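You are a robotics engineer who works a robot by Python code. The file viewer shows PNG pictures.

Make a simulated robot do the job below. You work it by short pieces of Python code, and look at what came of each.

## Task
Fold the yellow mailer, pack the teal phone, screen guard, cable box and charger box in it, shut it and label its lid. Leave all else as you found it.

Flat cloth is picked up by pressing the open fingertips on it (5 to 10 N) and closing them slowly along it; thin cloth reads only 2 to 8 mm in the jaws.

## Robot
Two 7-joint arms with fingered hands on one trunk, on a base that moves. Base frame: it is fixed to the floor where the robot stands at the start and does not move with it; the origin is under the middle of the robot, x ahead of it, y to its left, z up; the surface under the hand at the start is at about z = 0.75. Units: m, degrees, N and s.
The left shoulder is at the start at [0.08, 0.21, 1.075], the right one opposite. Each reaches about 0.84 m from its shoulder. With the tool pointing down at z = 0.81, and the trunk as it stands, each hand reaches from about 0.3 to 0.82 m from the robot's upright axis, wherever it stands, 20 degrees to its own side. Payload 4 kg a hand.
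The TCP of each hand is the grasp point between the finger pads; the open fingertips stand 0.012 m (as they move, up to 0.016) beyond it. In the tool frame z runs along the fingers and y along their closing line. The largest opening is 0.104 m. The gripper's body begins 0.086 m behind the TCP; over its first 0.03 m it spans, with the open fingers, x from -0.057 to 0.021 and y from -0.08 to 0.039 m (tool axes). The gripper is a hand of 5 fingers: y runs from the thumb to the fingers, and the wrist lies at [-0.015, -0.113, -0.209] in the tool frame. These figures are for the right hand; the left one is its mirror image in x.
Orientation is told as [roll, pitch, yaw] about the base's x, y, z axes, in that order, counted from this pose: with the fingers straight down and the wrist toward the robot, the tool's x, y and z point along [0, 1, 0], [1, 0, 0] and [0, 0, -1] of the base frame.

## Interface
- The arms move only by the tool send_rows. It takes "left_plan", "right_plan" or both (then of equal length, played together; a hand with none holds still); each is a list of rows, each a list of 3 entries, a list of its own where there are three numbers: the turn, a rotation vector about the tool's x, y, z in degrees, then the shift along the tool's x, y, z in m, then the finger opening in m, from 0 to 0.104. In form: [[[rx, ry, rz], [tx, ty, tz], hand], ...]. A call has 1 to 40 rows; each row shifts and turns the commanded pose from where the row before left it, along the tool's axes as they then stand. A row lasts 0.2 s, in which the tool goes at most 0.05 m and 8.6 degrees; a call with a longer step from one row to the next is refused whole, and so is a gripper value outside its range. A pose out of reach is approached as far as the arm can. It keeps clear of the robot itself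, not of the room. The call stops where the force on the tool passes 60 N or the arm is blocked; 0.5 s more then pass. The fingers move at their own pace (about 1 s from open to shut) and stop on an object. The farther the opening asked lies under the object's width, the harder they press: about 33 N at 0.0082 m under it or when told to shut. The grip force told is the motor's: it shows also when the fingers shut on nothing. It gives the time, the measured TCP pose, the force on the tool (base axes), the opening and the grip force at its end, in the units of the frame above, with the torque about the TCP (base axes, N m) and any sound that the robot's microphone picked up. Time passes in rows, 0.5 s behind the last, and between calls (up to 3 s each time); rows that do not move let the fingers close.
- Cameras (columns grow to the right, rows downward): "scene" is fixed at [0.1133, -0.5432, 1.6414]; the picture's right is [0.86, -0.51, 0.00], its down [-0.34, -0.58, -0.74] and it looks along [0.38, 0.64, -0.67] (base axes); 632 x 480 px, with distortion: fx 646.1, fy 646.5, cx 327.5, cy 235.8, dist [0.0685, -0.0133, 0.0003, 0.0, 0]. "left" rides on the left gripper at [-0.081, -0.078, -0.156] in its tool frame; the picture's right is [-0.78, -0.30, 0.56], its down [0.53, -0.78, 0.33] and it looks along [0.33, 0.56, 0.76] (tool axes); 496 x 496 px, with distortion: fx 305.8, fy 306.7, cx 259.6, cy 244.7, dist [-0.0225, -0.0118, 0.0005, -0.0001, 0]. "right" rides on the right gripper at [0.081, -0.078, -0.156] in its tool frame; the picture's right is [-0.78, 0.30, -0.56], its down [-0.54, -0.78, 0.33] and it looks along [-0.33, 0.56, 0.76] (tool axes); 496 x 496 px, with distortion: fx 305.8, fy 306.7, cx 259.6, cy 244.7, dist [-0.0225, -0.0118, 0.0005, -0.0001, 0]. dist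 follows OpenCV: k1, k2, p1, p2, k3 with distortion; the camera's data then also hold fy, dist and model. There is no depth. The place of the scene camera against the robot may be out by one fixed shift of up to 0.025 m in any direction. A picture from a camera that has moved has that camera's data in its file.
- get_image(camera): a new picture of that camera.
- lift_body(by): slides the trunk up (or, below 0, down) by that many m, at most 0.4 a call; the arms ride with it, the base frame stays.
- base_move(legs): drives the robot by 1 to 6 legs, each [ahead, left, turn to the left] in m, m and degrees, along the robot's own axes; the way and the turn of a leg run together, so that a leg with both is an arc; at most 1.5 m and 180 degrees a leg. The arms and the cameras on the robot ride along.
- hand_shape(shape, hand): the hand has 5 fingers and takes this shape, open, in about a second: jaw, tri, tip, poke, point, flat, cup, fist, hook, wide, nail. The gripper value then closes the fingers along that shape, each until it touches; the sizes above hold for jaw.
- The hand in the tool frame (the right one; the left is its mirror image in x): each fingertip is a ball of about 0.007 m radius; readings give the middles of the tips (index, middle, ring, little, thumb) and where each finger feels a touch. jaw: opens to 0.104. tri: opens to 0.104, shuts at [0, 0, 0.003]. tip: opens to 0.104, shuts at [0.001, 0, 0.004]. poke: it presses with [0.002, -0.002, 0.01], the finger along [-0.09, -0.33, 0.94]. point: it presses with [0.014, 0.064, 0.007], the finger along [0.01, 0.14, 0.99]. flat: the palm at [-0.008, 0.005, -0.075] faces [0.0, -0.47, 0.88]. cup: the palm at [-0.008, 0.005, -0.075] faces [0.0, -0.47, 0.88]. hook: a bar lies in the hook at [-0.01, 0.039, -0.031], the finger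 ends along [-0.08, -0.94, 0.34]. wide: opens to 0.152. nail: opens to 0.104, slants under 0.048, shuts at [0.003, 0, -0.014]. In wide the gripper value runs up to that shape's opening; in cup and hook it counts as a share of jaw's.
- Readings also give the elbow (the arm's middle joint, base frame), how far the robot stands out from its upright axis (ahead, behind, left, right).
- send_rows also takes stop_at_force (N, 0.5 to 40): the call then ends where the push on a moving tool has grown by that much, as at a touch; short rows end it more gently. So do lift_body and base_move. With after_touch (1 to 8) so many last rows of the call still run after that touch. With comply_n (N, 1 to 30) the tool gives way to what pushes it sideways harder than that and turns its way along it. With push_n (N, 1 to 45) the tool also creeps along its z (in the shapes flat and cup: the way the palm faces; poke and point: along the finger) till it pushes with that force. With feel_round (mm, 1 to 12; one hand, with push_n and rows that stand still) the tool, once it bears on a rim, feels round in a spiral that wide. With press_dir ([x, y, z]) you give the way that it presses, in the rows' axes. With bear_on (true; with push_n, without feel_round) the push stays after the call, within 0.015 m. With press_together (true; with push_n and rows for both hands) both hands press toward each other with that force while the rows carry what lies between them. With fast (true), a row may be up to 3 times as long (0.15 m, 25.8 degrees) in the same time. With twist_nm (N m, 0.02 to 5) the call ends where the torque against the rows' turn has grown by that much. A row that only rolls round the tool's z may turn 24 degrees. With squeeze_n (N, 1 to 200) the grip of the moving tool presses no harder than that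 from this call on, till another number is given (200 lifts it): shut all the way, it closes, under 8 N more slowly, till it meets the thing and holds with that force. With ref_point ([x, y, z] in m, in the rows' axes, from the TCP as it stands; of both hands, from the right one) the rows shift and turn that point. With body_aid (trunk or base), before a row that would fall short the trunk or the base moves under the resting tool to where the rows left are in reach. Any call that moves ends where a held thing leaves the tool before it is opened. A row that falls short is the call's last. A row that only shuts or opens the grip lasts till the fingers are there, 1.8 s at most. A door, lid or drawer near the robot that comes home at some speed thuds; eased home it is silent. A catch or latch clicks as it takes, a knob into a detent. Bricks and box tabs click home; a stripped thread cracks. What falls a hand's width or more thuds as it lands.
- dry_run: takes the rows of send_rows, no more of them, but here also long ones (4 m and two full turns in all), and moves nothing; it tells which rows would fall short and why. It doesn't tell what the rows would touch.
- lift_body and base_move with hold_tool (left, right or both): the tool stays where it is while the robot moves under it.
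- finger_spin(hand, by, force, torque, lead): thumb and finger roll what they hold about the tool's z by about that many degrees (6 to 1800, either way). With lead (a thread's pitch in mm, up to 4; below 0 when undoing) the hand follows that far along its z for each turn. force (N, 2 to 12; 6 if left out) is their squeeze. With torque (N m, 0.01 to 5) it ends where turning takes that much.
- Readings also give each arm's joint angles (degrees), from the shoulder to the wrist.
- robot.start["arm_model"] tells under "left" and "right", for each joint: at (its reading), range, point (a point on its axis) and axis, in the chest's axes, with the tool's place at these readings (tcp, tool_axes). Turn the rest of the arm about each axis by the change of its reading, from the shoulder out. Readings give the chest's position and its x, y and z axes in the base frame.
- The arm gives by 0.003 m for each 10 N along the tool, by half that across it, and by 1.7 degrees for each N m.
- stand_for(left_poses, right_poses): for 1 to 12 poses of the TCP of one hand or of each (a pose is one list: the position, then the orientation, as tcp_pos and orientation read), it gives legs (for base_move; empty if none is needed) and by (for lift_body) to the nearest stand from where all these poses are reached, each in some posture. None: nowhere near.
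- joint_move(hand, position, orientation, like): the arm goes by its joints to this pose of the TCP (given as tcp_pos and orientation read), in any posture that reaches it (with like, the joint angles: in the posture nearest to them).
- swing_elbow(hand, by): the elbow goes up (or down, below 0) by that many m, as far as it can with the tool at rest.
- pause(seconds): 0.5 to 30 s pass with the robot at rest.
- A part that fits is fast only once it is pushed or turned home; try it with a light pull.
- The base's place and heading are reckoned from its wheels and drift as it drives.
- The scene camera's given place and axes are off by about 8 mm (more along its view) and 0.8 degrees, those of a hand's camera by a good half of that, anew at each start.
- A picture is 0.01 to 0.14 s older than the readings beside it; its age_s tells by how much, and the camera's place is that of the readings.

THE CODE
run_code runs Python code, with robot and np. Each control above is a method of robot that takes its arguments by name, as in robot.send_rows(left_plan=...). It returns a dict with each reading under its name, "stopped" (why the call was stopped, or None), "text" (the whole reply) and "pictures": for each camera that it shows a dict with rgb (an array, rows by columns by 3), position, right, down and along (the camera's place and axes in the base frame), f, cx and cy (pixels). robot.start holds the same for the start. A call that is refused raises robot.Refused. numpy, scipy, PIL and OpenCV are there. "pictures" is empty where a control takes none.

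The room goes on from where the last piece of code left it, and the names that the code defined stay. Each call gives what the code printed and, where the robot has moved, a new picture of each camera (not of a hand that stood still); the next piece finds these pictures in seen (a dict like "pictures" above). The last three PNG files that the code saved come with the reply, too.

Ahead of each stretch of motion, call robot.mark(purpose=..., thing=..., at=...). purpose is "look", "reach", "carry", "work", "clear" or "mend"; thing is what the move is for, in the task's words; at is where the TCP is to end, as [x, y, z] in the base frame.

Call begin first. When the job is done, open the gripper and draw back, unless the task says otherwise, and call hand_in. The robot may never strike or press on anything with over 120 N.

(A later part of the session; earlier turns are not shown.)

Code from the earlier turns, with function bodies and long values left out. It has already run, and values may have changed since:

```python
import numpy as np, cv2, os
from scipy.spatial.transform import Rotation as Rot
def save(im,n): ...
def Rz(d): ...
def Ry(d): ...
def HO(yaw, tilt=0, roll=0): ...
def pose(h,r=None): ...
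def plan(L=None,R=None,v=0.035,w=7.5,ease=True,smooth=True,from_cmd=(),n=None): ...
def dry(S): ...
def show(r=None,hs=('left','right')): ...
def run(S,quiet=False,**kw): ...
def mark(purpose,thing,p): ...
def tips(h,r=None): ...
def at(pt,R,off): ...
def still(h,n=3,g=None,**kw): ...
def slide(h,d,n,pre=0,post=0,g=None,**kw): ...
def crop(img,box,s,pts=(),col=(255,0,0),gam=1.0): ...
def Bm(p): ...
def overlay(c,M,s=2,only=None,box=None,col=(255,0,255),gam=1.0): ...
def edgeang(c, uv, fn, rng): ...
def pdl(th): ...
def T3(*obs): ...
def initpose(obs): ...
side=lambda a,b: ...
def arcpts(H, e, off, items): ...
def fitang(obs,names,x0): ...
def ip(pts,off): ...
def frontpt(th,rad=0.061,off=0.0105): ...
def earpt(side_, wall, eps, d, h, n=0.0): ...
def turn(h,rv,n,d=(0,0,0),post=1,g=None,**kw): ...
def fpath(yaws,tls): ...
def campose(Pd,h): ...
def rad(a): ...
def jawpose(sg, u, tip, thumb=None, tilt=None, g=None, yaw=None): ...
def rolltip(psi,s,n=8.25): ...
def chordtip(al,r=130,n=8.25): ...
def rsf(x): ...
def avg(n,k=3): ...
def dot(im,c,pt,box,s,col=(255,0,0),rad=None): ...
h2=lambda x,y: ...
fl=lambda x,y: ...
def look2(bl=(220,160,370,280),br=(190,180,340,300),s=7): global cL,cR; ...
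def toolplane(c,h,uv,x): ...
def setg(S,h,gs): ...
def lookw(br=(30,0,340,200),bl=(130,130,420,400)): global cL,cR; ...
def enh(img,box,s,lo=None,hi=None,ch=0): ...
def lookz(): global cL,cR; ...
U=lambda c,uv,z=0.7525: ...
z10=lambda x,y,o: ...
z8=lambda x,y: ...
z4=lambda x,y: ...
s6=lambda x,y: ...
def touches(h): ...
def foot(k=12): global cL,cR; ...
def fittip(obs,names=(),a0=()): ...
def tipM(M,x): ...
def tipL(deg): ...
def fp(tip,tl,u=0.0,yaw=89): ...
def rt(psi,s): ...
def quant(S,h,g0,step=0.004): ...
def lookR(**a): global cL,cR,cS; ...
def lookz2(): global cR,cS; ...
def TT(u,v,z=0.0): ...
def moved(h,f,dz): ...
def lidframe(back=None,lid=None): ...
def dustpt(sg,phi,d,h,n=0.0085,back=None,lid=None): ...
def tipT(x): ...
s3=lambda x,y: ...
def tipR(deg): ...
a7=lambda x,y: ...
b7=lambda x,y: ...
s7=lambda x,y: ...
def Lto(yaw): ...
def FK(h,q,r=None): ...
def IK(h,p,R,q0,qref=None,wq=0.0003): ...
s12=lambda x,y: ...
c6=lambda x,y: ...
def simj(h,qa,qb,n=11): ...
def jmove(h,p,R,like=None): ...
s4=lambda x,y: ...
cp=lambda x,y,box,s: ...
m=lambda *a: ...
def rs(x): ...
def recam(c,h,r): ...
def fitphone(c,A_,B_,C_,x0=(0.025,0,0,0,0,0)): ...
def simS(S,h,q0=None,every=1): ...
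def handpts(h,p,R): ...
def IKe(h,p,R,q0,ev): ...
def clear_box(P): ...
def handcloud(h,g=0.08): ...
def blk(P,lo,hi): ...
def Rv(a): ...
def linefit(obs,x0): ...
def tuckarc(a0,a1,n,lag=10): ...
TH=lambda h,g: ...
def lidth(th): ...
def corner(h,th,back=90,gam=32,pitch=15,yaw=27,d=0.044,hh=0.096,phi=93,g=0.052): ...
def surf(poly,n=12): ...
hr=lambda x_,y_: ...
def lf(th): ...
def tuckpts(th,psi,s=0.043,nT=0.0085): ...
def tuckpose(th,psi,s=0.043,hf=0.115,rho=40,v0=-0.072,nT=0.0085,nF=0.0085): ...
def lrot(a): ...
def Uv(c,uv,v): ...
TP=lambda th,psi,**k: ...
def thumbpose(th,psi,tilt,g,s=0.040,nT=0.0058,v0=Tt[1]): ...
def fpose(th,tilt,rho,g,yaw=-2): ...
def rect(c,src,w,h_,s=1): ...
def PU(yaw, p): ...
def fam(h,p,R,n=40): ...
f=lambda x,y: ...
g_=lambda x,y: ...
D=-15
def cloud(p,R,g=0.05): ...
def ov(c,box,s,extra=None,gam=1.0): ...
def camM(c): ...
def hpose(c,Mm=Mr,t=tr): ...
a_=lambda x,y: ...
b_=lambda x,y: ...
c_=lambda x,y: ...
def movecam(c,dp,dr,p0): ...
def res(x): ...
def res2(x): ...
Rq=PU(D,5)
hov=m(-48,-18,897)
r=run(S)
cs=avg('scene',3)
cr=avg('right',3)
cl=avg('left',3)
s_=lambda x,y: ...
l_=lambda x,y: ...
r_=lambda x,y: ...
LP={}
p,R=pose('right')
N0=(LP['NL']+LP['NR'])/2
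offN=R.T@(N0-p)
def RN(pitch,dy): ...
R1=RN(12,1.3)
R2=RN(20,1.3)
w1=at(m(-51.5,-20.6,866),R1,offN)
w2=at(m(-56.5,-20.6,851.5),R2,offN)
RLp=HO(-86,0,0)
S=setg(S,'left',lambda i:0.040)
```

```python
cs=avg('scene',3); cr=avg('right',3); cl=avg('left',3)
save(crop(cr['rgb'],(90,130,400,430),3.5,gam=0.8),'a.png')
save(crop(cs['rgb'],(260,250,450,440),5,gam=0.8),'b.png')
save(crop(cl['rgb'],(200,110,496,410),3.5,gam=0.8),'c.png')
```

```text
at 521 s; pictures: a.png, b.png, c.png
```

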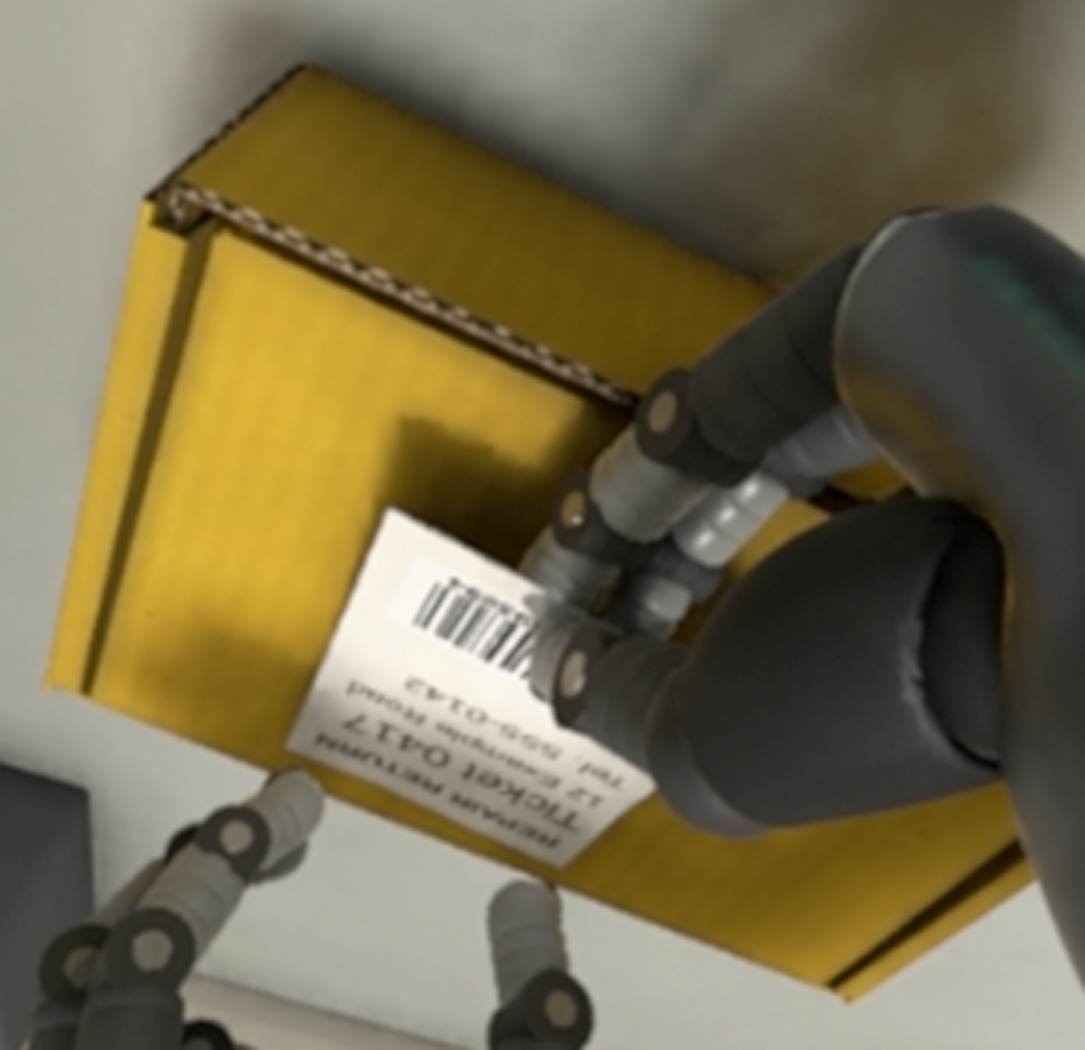

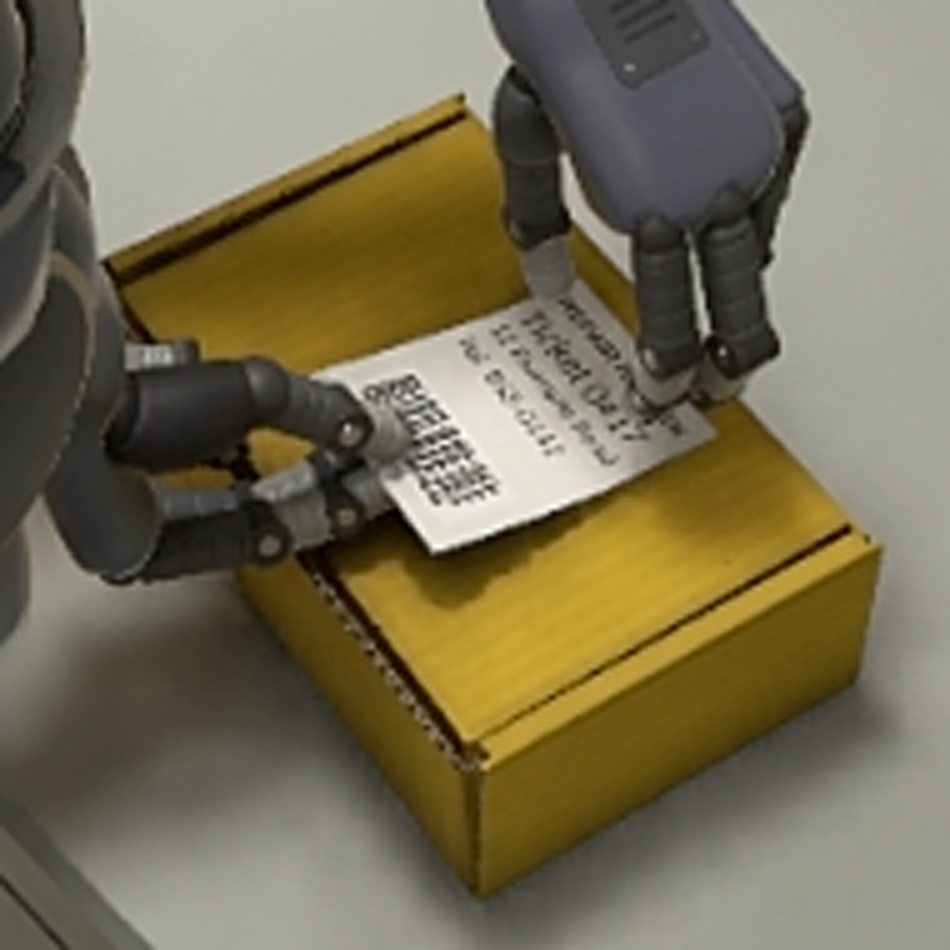

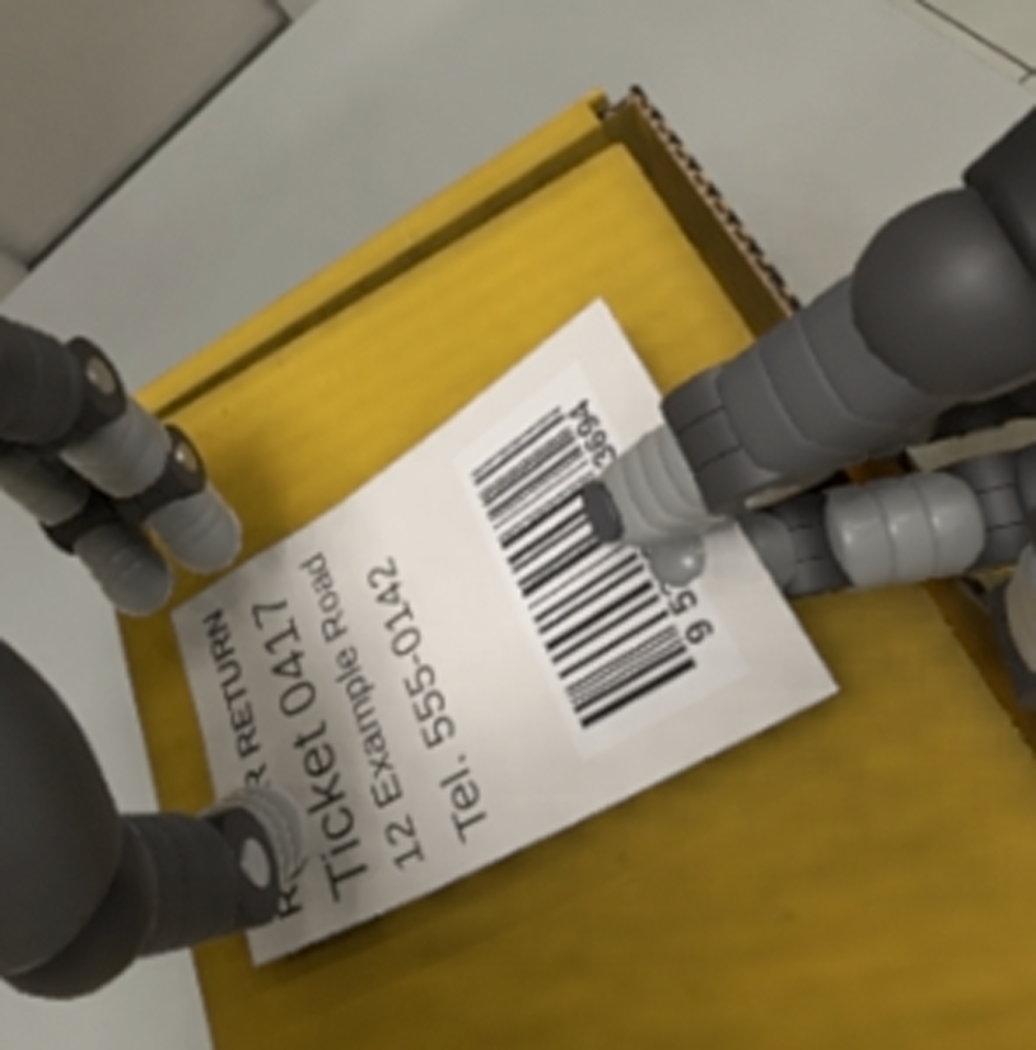

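```python
l_=lambda x,y:cp(x,y,(200,110),3.5); r_=lambda x,y:cp(x,y,(90,130),3.5)
LQ={}
print('NR',end=' ');LQ['NR']=T3((cs,s_(432,555)),(cl,l_(601,296)),(cr,r_(388,507)))
print('FR',end=' ');LQ['FR']=T3((cs,s_(720,437)),(cl,l_(169,613)),(cr,r_(286,747)))
print('FL',end=' ');LQ['FL']=T3((cs,s_(580,277)),(cl,l_(254,967)),(cr,r_(562,869)))
print('NL',end=' ');LQ['NL']=T3((cs,s_(303,376)),(cl,l_(840,690)))
print('lidFR',end=' ');T3((cs,s_(466,738)),(cl,l_(623,142)),(cr,r_(224,226)))
print('lidBR',end=' ');T3((cs,s_(850,524)),(cr,r_(95,700)))
print('lidBL',end=' ');T3((cs,s_(466,117)),(cr,r_(826,988)))
for c,nm,uvs in ((cs,'scene',[s_(720,437),s_(580,277),s_(850,524),s_(466,117)]),(cr,'right',[r_(286,747),r_(562,869),r_(95,700),r_(826,988)]),(cl,'left',[l_(169,613),l_(254,967)])):
    print(nm,[U(c,uv,.826).tolist() for uv in uvs])
```

```text
NR [-54.7 -57.3 846.6] [[0.3, -1.6], [-0.3, -0.3], [-0.1, -4.0]]
FR [ 57.9 -55.1 826.5] [[-0.4, -1.8], [-0.3, 0.3], [-1.4, -3.4]]
FL [ 56.1  21.3 831.6] [[-0.8, -1.4], [-0.6, 0.2], [-1.8, -2.8]]
NL [-54.7  18.7 850.2] [[-0.3, 0.0], [-1.0, -0.0]]
lidFR [ -73.8 -103.5  820.9] [[-0.2, -0.6], [-0.7, 0.6], [-0.7, -1.9]]
lidBR [  73.3 -103.3  824.3] [[0.0, -2.1], [-0.9, -3.6]]
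lidBL [ 65.5 104.8 831.3] [[-1.1, -1.3], [-2.7, -2.2]]
scene [[56.4, -58.0, 826.0], [58.4, 21.9, 826.0], [69.7, -107.4, 826.0], [68.4, 105.3, 826.0]]
right [[62.8, -52.7, 826.0], [68.4, 27.6, 826.0], [75.3, -101.3, 826.0], [76.6, 115.0, 826.0]]
left [[57.9, -55.5, 826.0], [58.9, 20.4, 826.0]]
at 521 s; pictures: none, as the robot has not moved
```

```python
pL,RL=pose('left')
mark('work','label',m(37,-18,835))
r=slide('left',m(1.5,3.5,-31),11,stop_at_force=6)
print(np.round(tips('left')*1000,1)); print(r['text'])
```

```text
t 523.8 stopped: stopped in row 11 (left hand): the force on the tool changed by as much as was asked; the commanded pose now lies on the row's line, as far along as the tool got
left p [ 36.4 -18.1 837.5] ytr [-85.8  -0.3  -0.1] F [0.2 0.7 3.9] M [0.05 0.08 0.05] g 0.0386 0.0 q [-25  31  -5  72  36 -87 -62] elb [-0.23  0.2   0.96]
   >> left_touch: [-, [0.0125, 0.026, 0.0123], -, -, [-0.0043, -0.0318, 0.012]]
   >> right_touch: [[0.0074, -0.0032, 0.003], [-0.0083, -0.0042, 0.0031], -, -, [-0.0006, -0.0038, 0.0032]]
   >> left joints allow a turn about the tool's z of: [90.0, -50.0]
   >> stopped in row 11 (left hand): the force on the tool changed by as much as was asked; the commanded pose now lies on the row's line, as far along as the tool got
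[[ 29.9 -46.1 833.5]
 [ 47.3 -43.9 833.3]
 [ 61.4 -10.7 892.6]
 [ 71.3  -7.9 899.1]
 [ 34.   10.  834. ]]
time: 523.8
left_tcp_pos: [0.5335, 0.0025, 0.8375]
left_orientation: [-0.1, 0.3, -83.6]
left_ft_force: [0.2, 0.7, 3.9]
left_moment: [0.05, 0.08, 0.05]
left_grip_width: 0.0386
left_finger_force: 0.0
left_shape: tri
left_fingertips: [[-0.0086, 0.0274, 0.0039], [0.009, 0.0265, 0.004], [0.0253, -0.0059, -0.0551], [0.0354, -0.008, -0.0616], [-0.0004, -0.0282, 0.0036]]
left_touch: [-, [0.0125, 0.026, 0.0123], -, -, [-0.0043, -0.0318, 0.012]]
left_joint angles: [-24.9, 31.4, -5.2, 72.2, 35.8, -86.8, -62.5]
left_elbow: [0.2629, 0.2056, 0.957]
right_tcp_pos: [0.4469, -0.0007, 0.8449]
right_orientation: [12.0, 69.7, 180.0]
right_ft_force: [0.7, -0.3, 2.9]
right_moment: [0.02, 0.13, 0.01]
right_grip_width: 0.0
right_finger_force: 11.4
right_shape: tri
right_fingertips: [[0.0074, 0.0005, 0.0025], [-0.0091, 0.0008, 0.0038], [-0.0247, -0.0046, -0.066], [-0.0366, -0.0053, -0.071], [-0.0006, -0.0091, 0.0018]]
right_touch: [[0.0074, -0.0032, 0.003], [-0.0083, -0.0042, 0.0031], -, -, [-0.0006, -0.0038, 0.0032]]
right_joint angles: [-17.5, -4.4, -38.9, 108.0, -36.6, -99.4, -109.7]
right_elbow: [0.1847, -0.2028, 0.9299]
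left joints allow a turn about the tool's z of: [90.0, -50.0]
trunk travel left (down, up): [-0.6, 0.24]
robot x, y, heading: [0.0897, 0.0132, 11.7]
stands out: [0.507, 0.27, 0.296, 0.304]
chest position: [0.0923, 0.0136, 1.2255]
chest axes: [[0.9788, 0.2049, -0.0012], [-0.2049, 0.9788, 0.0002], [0.0012, 0.0001, 1.0]]
stopped in row 11 (left hand): the force on the tool changed by as much as was asked; the commanded pose now lies on the row's line, as far along as the tool got
at 524 s; pictures: scene, left
```

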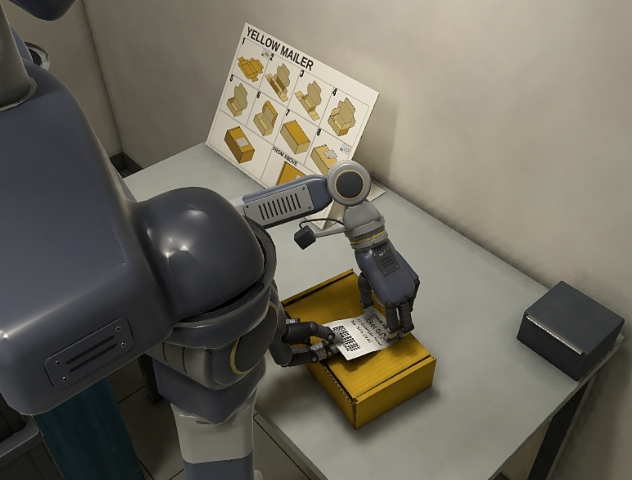

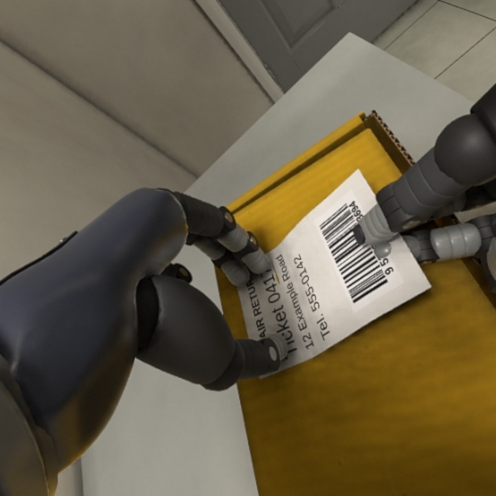

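```python
mark('work','label',pose('left')[0])
r=still('left',n=3,push_n=8,bear_on=True)
p,R=pose('right'); back=-np.array([np.cos(np.radians(-6)),np.sin(np.radians(-6)),0])
seq=[(p,R,0.0),(p+m(0,0,4),R,0.012),(p+m(0,0,7),R,0.012),(p+m(0,0,8)+back*0.004,R,0.012),(p+m(0,0,8)+back*0.013,R,0.012),(p+m(0,0,9)+back*0.024,R,0.012),(p+m(0,0,12)+back*0.034,R,0.012)]
S={'right':seq}; simS(S,'right',every=3); d_=dry(S)
mark('clear','label',seq[-1][0])
r=run(S); show(r,('left',))
cs=avg('scene',3); cr=avg('right',3); cl=avg('left',3)
save(crop(cr['rgb'],(90,130,400,430),3.5,gam=0.8),'a.png')
save(crop(cs['rgb'],(260,250,450,440),5,gam=0.8),'b.png')
save(crop(cl['rgb'],(200,110,496,410),3.5,gam=0.8),'c.png')
```

```text
t 524.9 stopped: None
left p [ 37.2 -18.7 838.1] ytr [-85.9  -0.1   0.2] F [-1.1  0.6  8.9] M [ 0.07  0.01 -0.04] g 0.0391 0.1 q [-25  31  -5  72  36 -87 -63] elb [-0.23  0.2   0.96]
   >> left_mean force: [-0.63, -0.27, 6.22]
   >> left_still pressing with: 8
   >> left_touch: [-, [0.0135, 0.0251, 0.0122], -, -, [-0.0042, -0.0305, 0.0127]]
   >> right_mean force: [0.68, 0.2, 2.65]
   >> right_touch: [[0.0075, -0.0017, 0.0033], [-0.0091, -0.0035, 0.0024], -, -, [-0.0003, -0.0039, 0.0034]]
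   >> left joints allow a turn about the tool's z of: [90.0, -50.0]
0 [-50. -18. 845.] [177.8 -69.9  12. ] [ -17   -4  -39  107  -36  -99 -110] 0.0 step 1
3 [-54. -18. 853.] [177.8 -69.9  12. ] [ -18   -4  -39  109  -36 -101 -110] 0.0 step 1
6 [-84. -14. 857.] [177.8 -69.9  12. ] [ -20   -5  -43  110  -38 -104 -106] 0.0 step 2
6 rows; every row is in reach
right fingertips at the last pose, as now bent (base frame): [[0.413, -0.006, 0.856], [0.418, 0.01, 0.854], [0.358, 0.04, 0.881], [0.356, 0.053, 0.883], [0.417, 0.002, 0.865]]
t 526.6 stopped: None
right p [-85.4 -13.1 856.5] ytr [177.9 -70.   12.1] F [-0.2  0.3  0. ] M [-0.02  0.    0.  ] g 0.0153 0.0 q [ -21   -5  -43  111  -39 -105 -106] elb [-0.32 -0.22  0.93]
   >> left_still pressing with: 8
   >> left_touch: [-, [0.0121, 0.0266, 0.0124], -, -, -]
   >> right_touch: [[0.0083, 0.0073, 0.0031], -, -, -, -]
   >> right joints allow a turn about the tool's z of: [70.0, -10.0]
t 526.6 stopped: None
left p [ 37.5 -19.5 836.3] ytr [-86.    0.1   0.2] F [-1.3  0.4  6.1] M [-0.21 -0.07 -0.03] g 0.0413 0.1 q [-25  31  -5  72  36 -86 -63] elb [-0.23  0.19  0.96]
   >> left_still pressing with: 8
   >> left_touch: [-, [0.0121, 0.0266, 0.0124], -, -, -]
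   >> right_touch: [[0.0083, 0.0073, 0.0031], -, -, -, -]
   >> right joints allow a turn about the tool's z of: [70.0, -10.0]
at 527 s; pictures: scene, right, a.png, b.png, c.png
```

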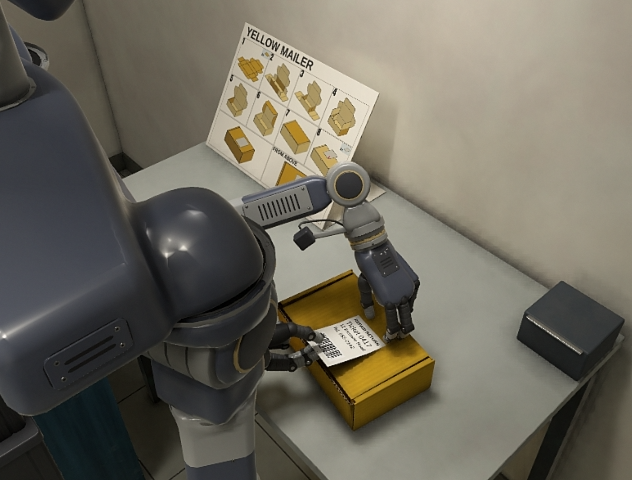

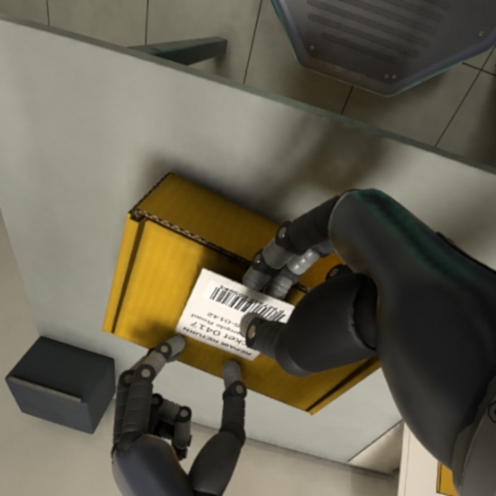

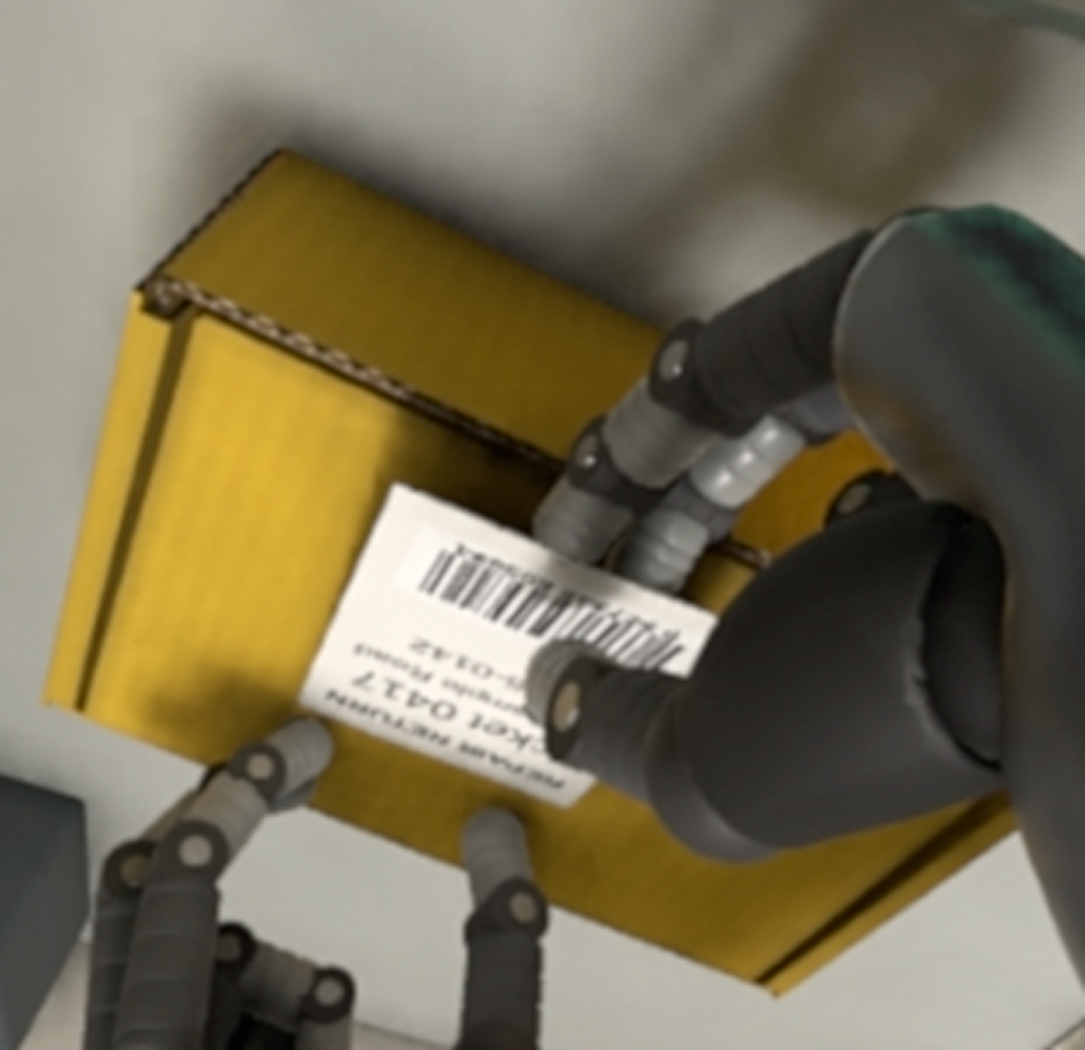

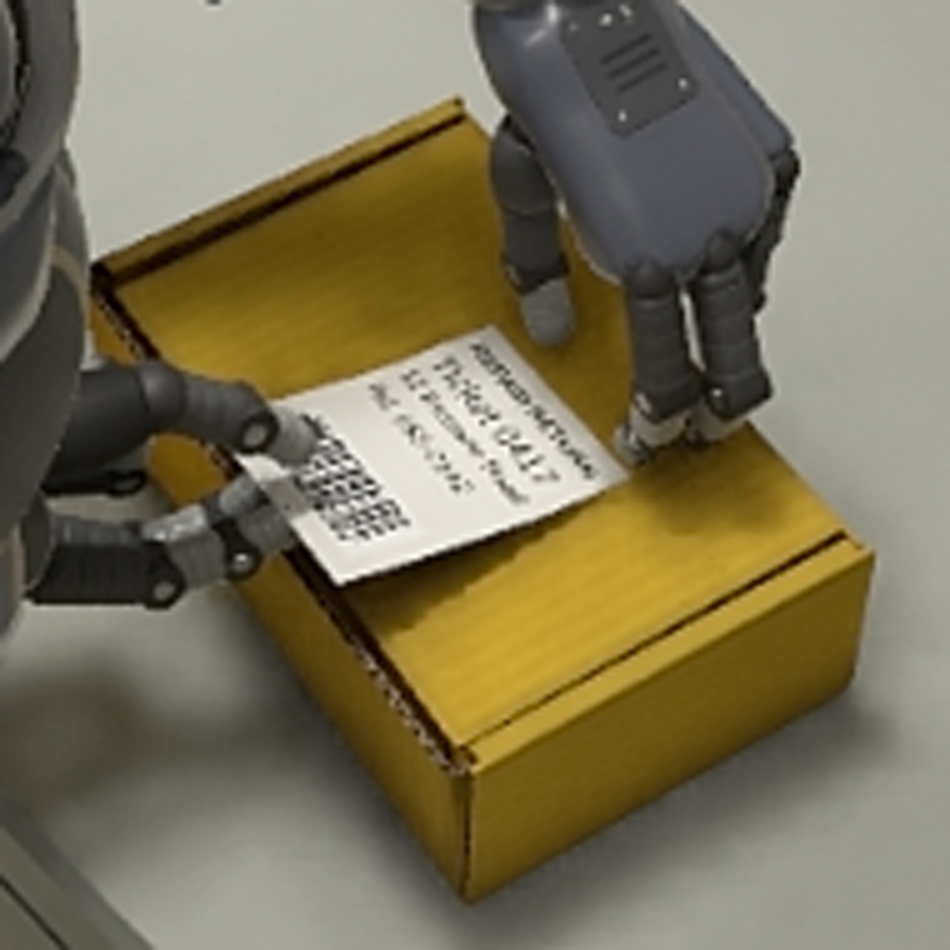

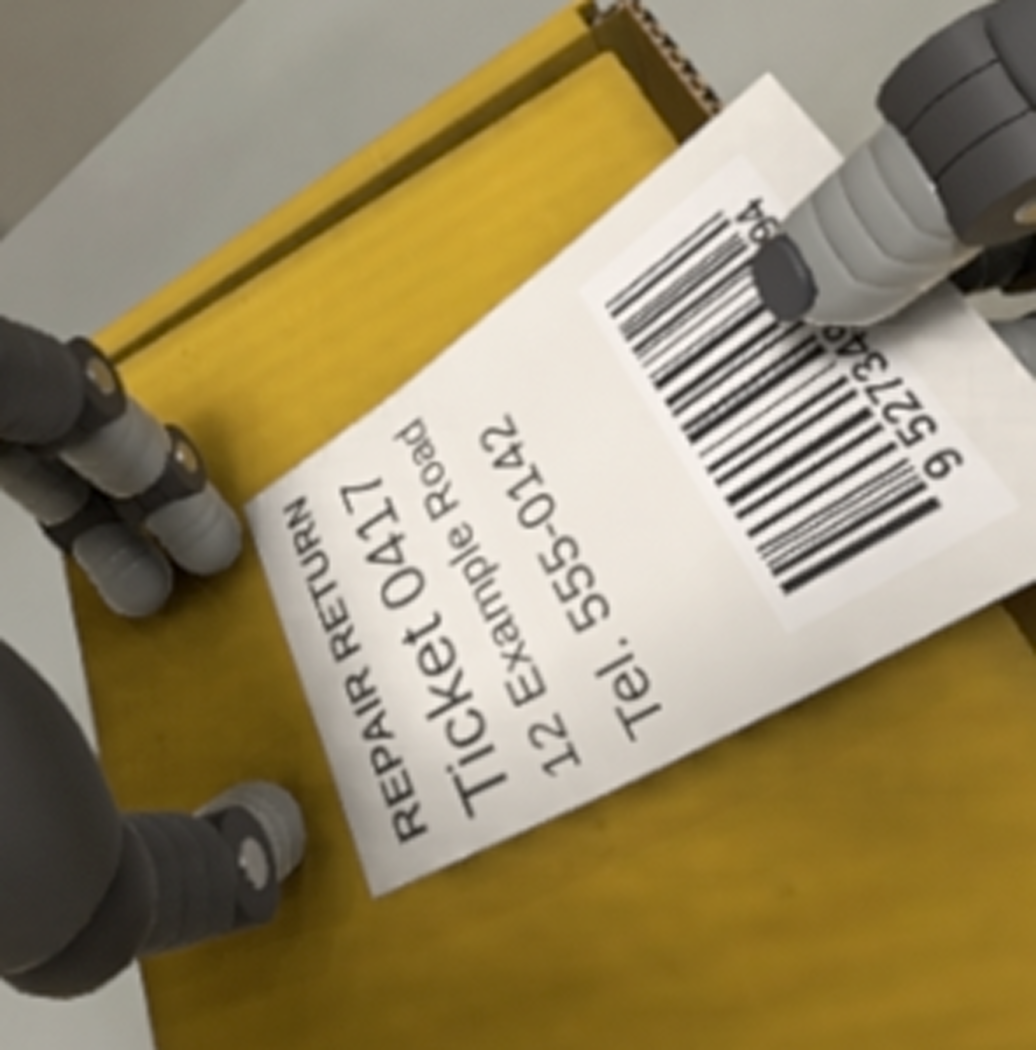

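```python
print(r['text'])
print('NR',end=' ');a=T3((cs,s_(337,587)),(cl,l_(769,72)))
print('FR',end=' ');b=T3((cs,s_(630,476)),(cl,l_(245,504)))
print('FL',end=' ');c=T3((cs,s_(491,325)),(cl,l_(377,898)))
print('lidFR',end=' ');T3((cs,s_(455,745)),(cl,l_(610,51)))
for nm,uv,z in (('BR',s_(876,552),.827),('BL',s_(460,98),.827),('FR',s_(471,772),.827),('lidBR',s_(843,532),.826),('lidBL',s_(463,118),.826),('botFR',s_(470,903),.752),('botBR',s_(850,688),.752)): print(nm,U(cs,uv,z))
print(np.round(tips('right')*1000,1))
save(crop(cs['rgb'],(285,315,345,375),16,gam=0.7),'a.png')
save(crop(cr['rgb'],(220,235,320,335),10,gam=0.7),'b.png')
save(crop(cl['rgb'],(340,60,496,300),4.5,gam=0.8),'c.png')
```

```text
time: 526.6
left_tcp_pos: [0.5346, 0.0012, 0.8363]
left_orientation: [0.2, -0.1, -83.8]
left_ft_force: [-1.3, 0.4, 6.1]
left_still pressing with: 8
left_moment: [-0.21, -0.08, -0.03]
left_grip_width: 0.0413
left_finger_force: 0.1
left_shape: tri
left_fingertips: [[-0.0075, 0.028, 0.0041], [0.009, 0.0265, 0.004], [0.0253, -0.0059, -0.0551], [0.0354, -0.008, -0.0616], [0.0002, -0.0279, 0.0024]]
left_touch: [-, [0.0121, 0.0266, 0.0124], -, -, -]
left_joint angles: [-24.8, 31.3, -5.1, 72.1, 36.1, -86.4, -62.9]
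left_elbow: [0.2618, 0.2051, 0.9581]
right_tcp_pos: [0.4116, 0.0028, 0.8565]
right_orientation: [12.1, 70.0, -179.9]
right_ft_force: [-0.2, 0.3, 0.0]
right_moment: [-0.02, 0.0, 0.0]
right_grip_width: 0.0153
right_finger_force: 0.0
right_shape: tri
right_fingertips: [[0.009, 0.0131, 0.0037], [-0.009, 0.0149, 0.0029], [-0.0258, -0.0069, -0.0561], [-0.036, -0.0084, -0.0616], [-0.0002, -0.0133, 0.003]]
right_touch: [[0.0083, 0.0073, 0.0031], -, -, -, -]
right_joint angles: [-21.0, -5.3, -42.7, 110.6, -38.7, -104.7, -105.5]
right_elbow: [0.1847, -0.2084, 0.9294]
right joints allow a turn about the tool's z of: [70.0, -10.0]
trunk travel left (down, up): [-0.6, 0.24]
robot x, y, heading: [0.0896, 0.0132, 11.7]
stands out: [0.507, 0.27, 0.296, 0.309]
chest position: [0.0919, 0.0136, 1.2256]
chest axes: [[0.9788, 0.2048, -0.0009], [-0.2048, 0.9788, 0.0001], [0.0009, 0.0001, 1.0]]
NR [-88.7 -56.  850.1] [[0.1, -0.0], [0.4, -0.1]]
FR [ 23.2 -54.6 825.2] [[0.1, -0.1], [0.3, -0.1]]
FL [ 22.5  22.5 823.4] [[0.1, -0.1], [0.5, -0.1]]
lidFR [ -77.9 -104.6  820.5] [[0.1, -0.0], [0.3, -0.1]]
BR [  69.1 -120.6  827. ]
BL [ 71.3 113.6 827. ]
FR [ -81.8 -118.1  827. ]
lidBR [  65.9 -108.6  826. ]
lidBL [ 67.2 105.5 826. ]
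botFR [ -79.  -116.8  752. ]
botBR [  70. -119.  752.]
[[ -88.6  -22.6  843.6]
 [ -85.7   -4.9  840.9]
 [-128.1   25.5  879.9]
 [-130.2   36.7  882.4]
 [ -78.   -13.8  868. ]]
at 527 s; pictures: a.png, b.png, c.png
```

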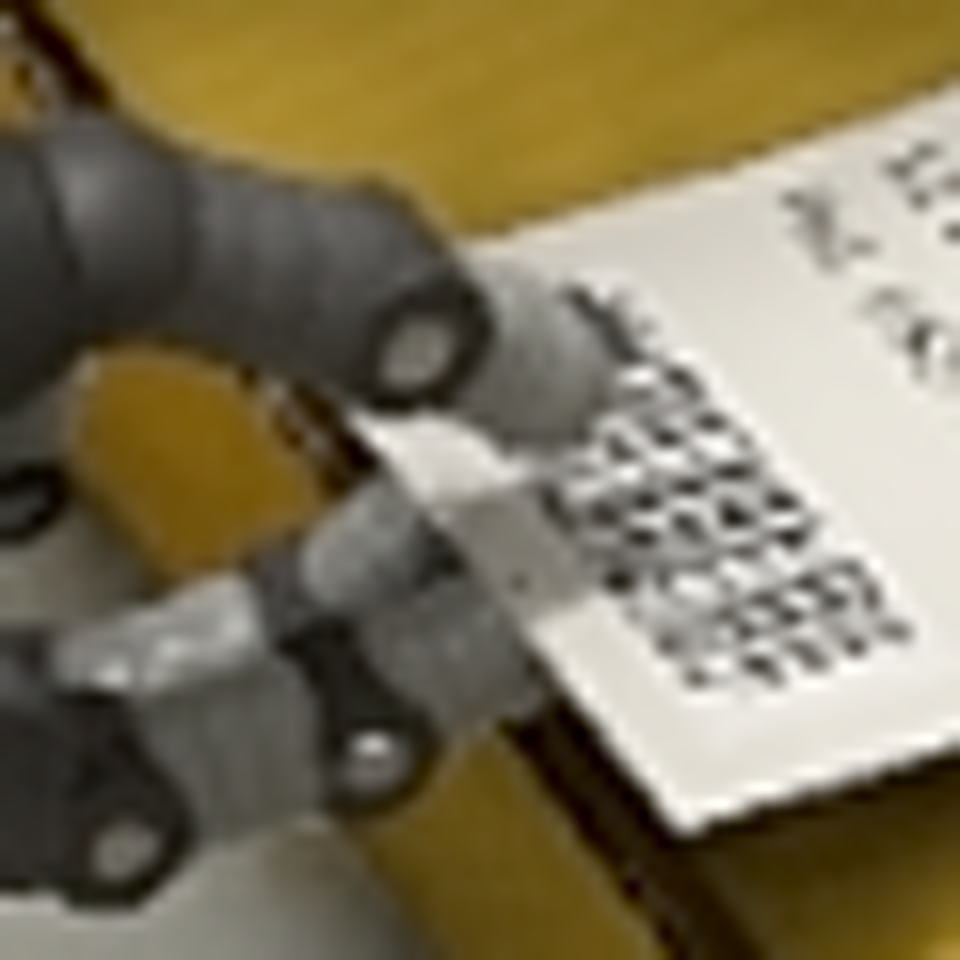

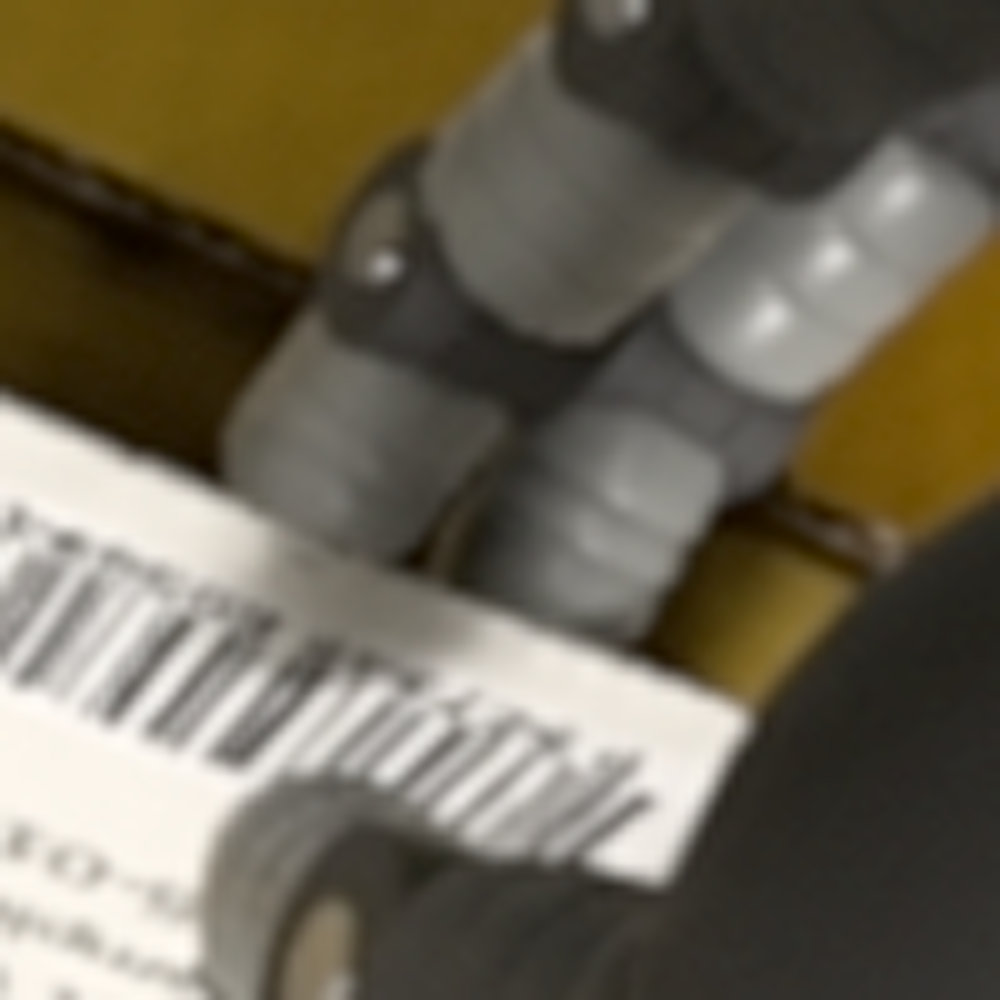

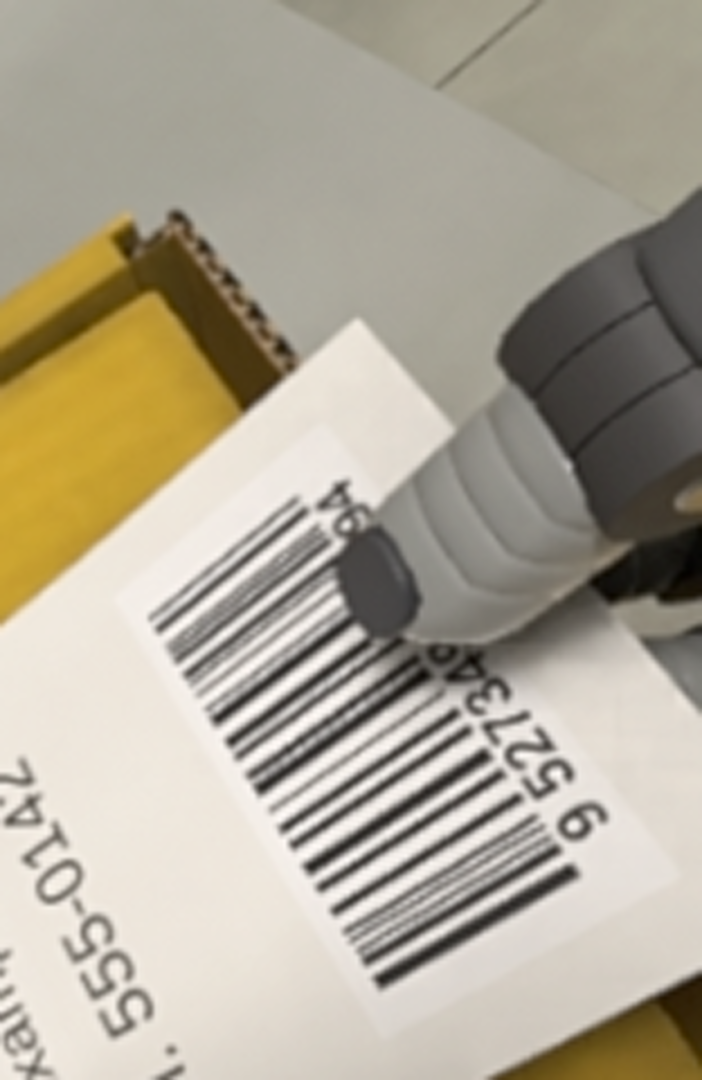

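```python
from scipy.ndimage import map_coordinates
def edgepts(c,p0,p1,n=14,w=7,ch=2):
    im=c['rgb'][...,ch].astype(float); p0=np.array(p0);p1=np.array(p1); d=(p1-p0)/np.linalg.norm(p1-p0); nn=np.array([-d[1],d[0]]); out=[]
    for f in np.linspace(0.03,0.97,n):
        q=p0+(p1-p0)*f; t=np.linspace(-w,w,57); P=q+t[:,None]*nn
        v=np.mean([map_coordinates(im,[(P+k*d)[:,1],(P+k*d)[:,0]],order=1) for k in (-1,0,1)],0)
        g=np.abs(np.gradient(v)); i=g.argmax(); lo,hi=max(i-5,0),min(i+6,57); out.append(q+nn*np.sum(t[lo:hi]*g[lo:hi])/g[lo:hi].sum())
    return np.array(out)
E=edgepts(cl,l_(377,898),l_(1030,585),w=6); print([Uv(cl,e,22.0-1.5*i/13) for i,e in enumerate(E)])
E=edgepts(cl,l_(245,504),l_(769,72),w=6); print([Uv(cl,e,-54.6-1.4*i/13) for i,e in enumerate(E)])
E=edgepts(cs,s_(630,476),s_(337,587),w=5); print([Uv(cs,e,-54.6-1.4*i/13) for i,e in enumerate(E)])
```

```text
[array([ 19.3,  22. , 822.8]), array([ 10. ,  21.9, 823.7]), array([  1. ,  21.8, 824.9]), array([ -7.4,  21.7, 825.6]), array([-15.5,  21.5, 826.1]), array([-23.3,  21.4, 827.5]), array([-30.9,  21.3, 828.8]), array([-38. ,  21.2, 830.1]), array([-44.9,  21.1, 831.5]), array([-51.5,  21. , 833.1]), array([-57.8,  20.8, 834.1]), array([-63.8,  20.7, 835.3]), array([-69.6,  20.6, 836.6]), array([-75.2,  20.5, 837.7])]
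[array([ 18.9, -54.6, 826. ]), array([  8.5, -54.7, 827.6]), array([ -1.5, -54.8, 829. ]), array([-11. , -54.9, 830.2]), array([-20.2, -55. , 832.3]), array([-28.9, -55.1, 834.6]), array([-37.2, -55.2, 836.7]), array([-45.2, -55.4, 838.5]), array([-52.7, -55.5, 840.6]), array([-60. , -55.6, 842.6]), array([-66.9, -55.7, 844.5]), array([-73.5, -55.8, 846.4]), array([-79.9, -55.9, 848.2]), array([-86. , -56. , 849.8])]
[array([ 20. , -54.6, 824.3]), array([ 11.7, -54.7, 825.3]), array([  3.3, -54.8, 826.8]), array([ -4.9, -54.9, 828.1]), array([-13. , -55. , 829.2]), array([-21.5, -55.1, 831.8]), array([-29.7, -55.2, 833.8]), array([-37.9, -55.4, 835.8]), array([-46.2, -55.5, 838.5]), array([-54.2, -55.6, 840.7]), array([-62.2, -55.7, 842.8]), array([-70.2, -55.8, 845.4]), array([-78.2, -55.9, 848.2]), array([-86. , -56. , 850.5])]
at 527 s; pictures: none, as the robot has not moved
```

```python
cs8=avg('scene',12)
save(crop(cs8['rgb'],(295,120,365,180),15,gam=1.2),'a.png')
cr8=avg('right',6)
save(crop(cr8['rgb'],(396,396,496,496),8,gam=1.2),'b.png')
```

```text
at 527 s; pictures: a.png, b.png
```

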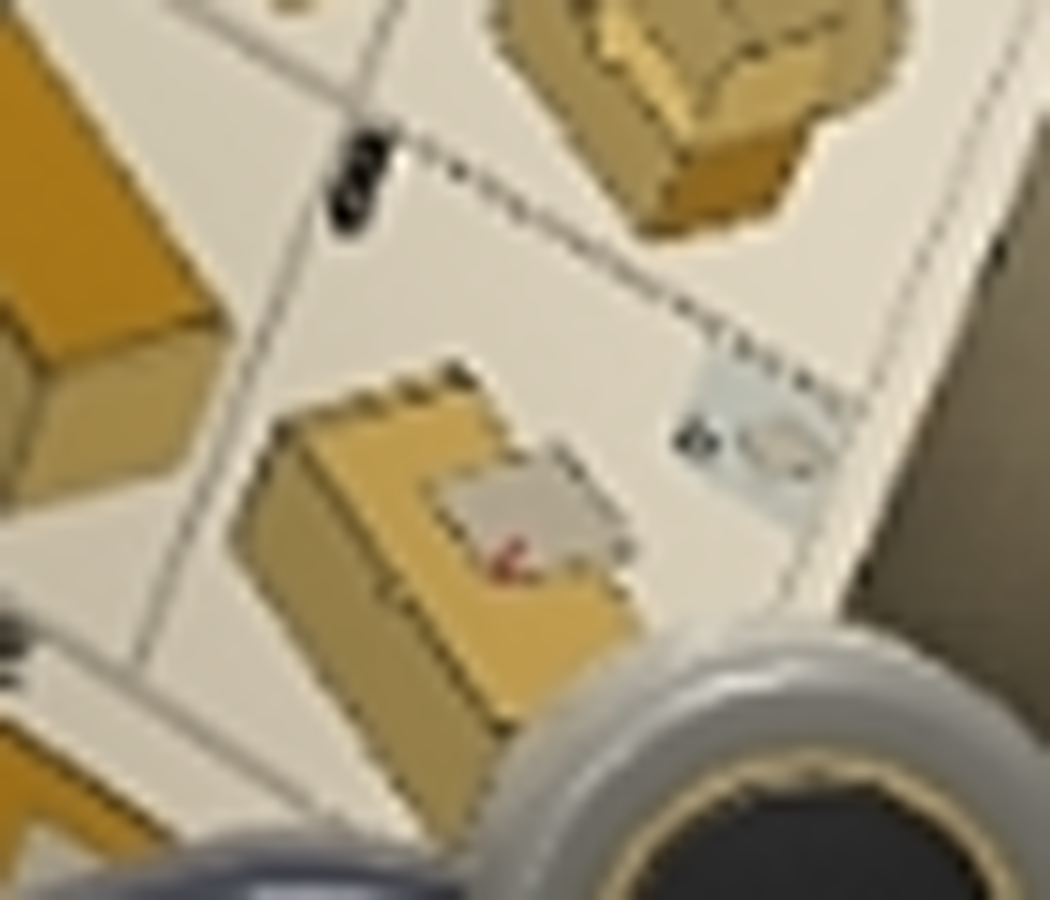

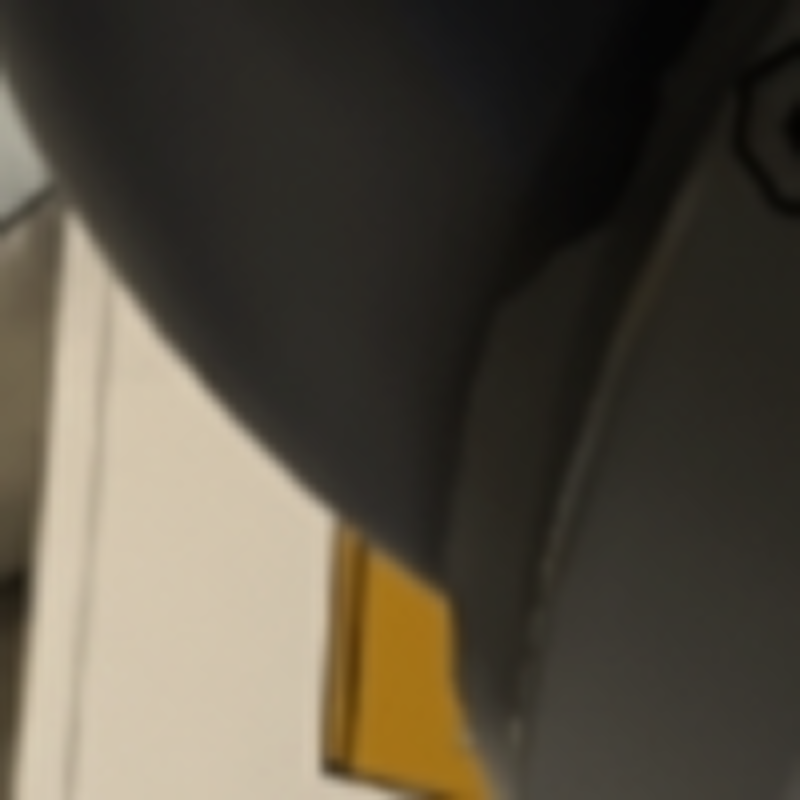

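```python
p,R=pose('right'); pL,RL=pose('left')
Rn=Rz(-1.5)@R
tipc=p+R@np.array([0,0.007,0.0035])
pn=tipc+m(29,-3,1.5)-Rn@np.array([0,0.007,0.0035])
rs=[(p,R,0.012),(p+m(0,0,1),R,0.012),(p+m(0,0,2),R,0.012)]
for f_ in (0.12,0.32,0.55,0.78,0.93,1.0):
    rs.append((p+(pn-p)*f_+m(0,0,2)*(1-f_),Rz(-1.5*f_)@R,0.012))
tgtL=m(27,-20.5,853)
ls=[(pL,RL,0.04),(pL+m(0,0,7),RL,0.04),(pL+m(0,0,15),RL,0.04)]+[(pL+m(0,0,17)+(tgtL-pL-m(0,0,17))*f_,RL,0.04) for f_ in (0.1,0.3,0.55,0.8,0.95,1.0)]
S={'right':rs,'left':ls}
mark('mend','label',pn)
r=run(S)
cs=avg('scene',3); cr=avg('right',3); cl=avg('left',3)
save(crop(cr['rgb'],(90,130,400,430),3.5,gam=0.8),'a.png')
save(crop(cs['rgb'],(260,250,450,440),5,gam=0.8),'b.png')
save(crop(cl['rgb'],(200,110,496,410),3.5,gam=0.8),'c.png')
```

```text
t 528.7 stopped: None
right p [-55.5 -17.5 857.5] ytr [176.6 -69.8  12.2] F [-0.8  0.2 -0.3] M [-0.02  0.   -0.02] g 0.0142 0.1 q [ -19   -3  -40  109  -36 -104 -108] elb [-0.31 -0.21  0.93]
left p [ 26.3 -18.7 848.8] ytr [-85.9  -0.2   0.1] F [1.  0.7 0.8] M [ 0.01 -0.03 -0.02] g 0.0412 0.1 q [-25  30  -6  76  36 -89 -60] elb [-0.23  0.2   0.95]
   >> right_touch: [[0.0088, 0.0071, 0.0032], -, -, -, -]
   >> left joints allow a turn about the tool's z of: [120.0, -50.0]
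   >> right joints allow a turn about the tool's z of: [80.0, -20.0]
at 529 s; pictures: scene, right, left, a.png, b.png, c.png
```

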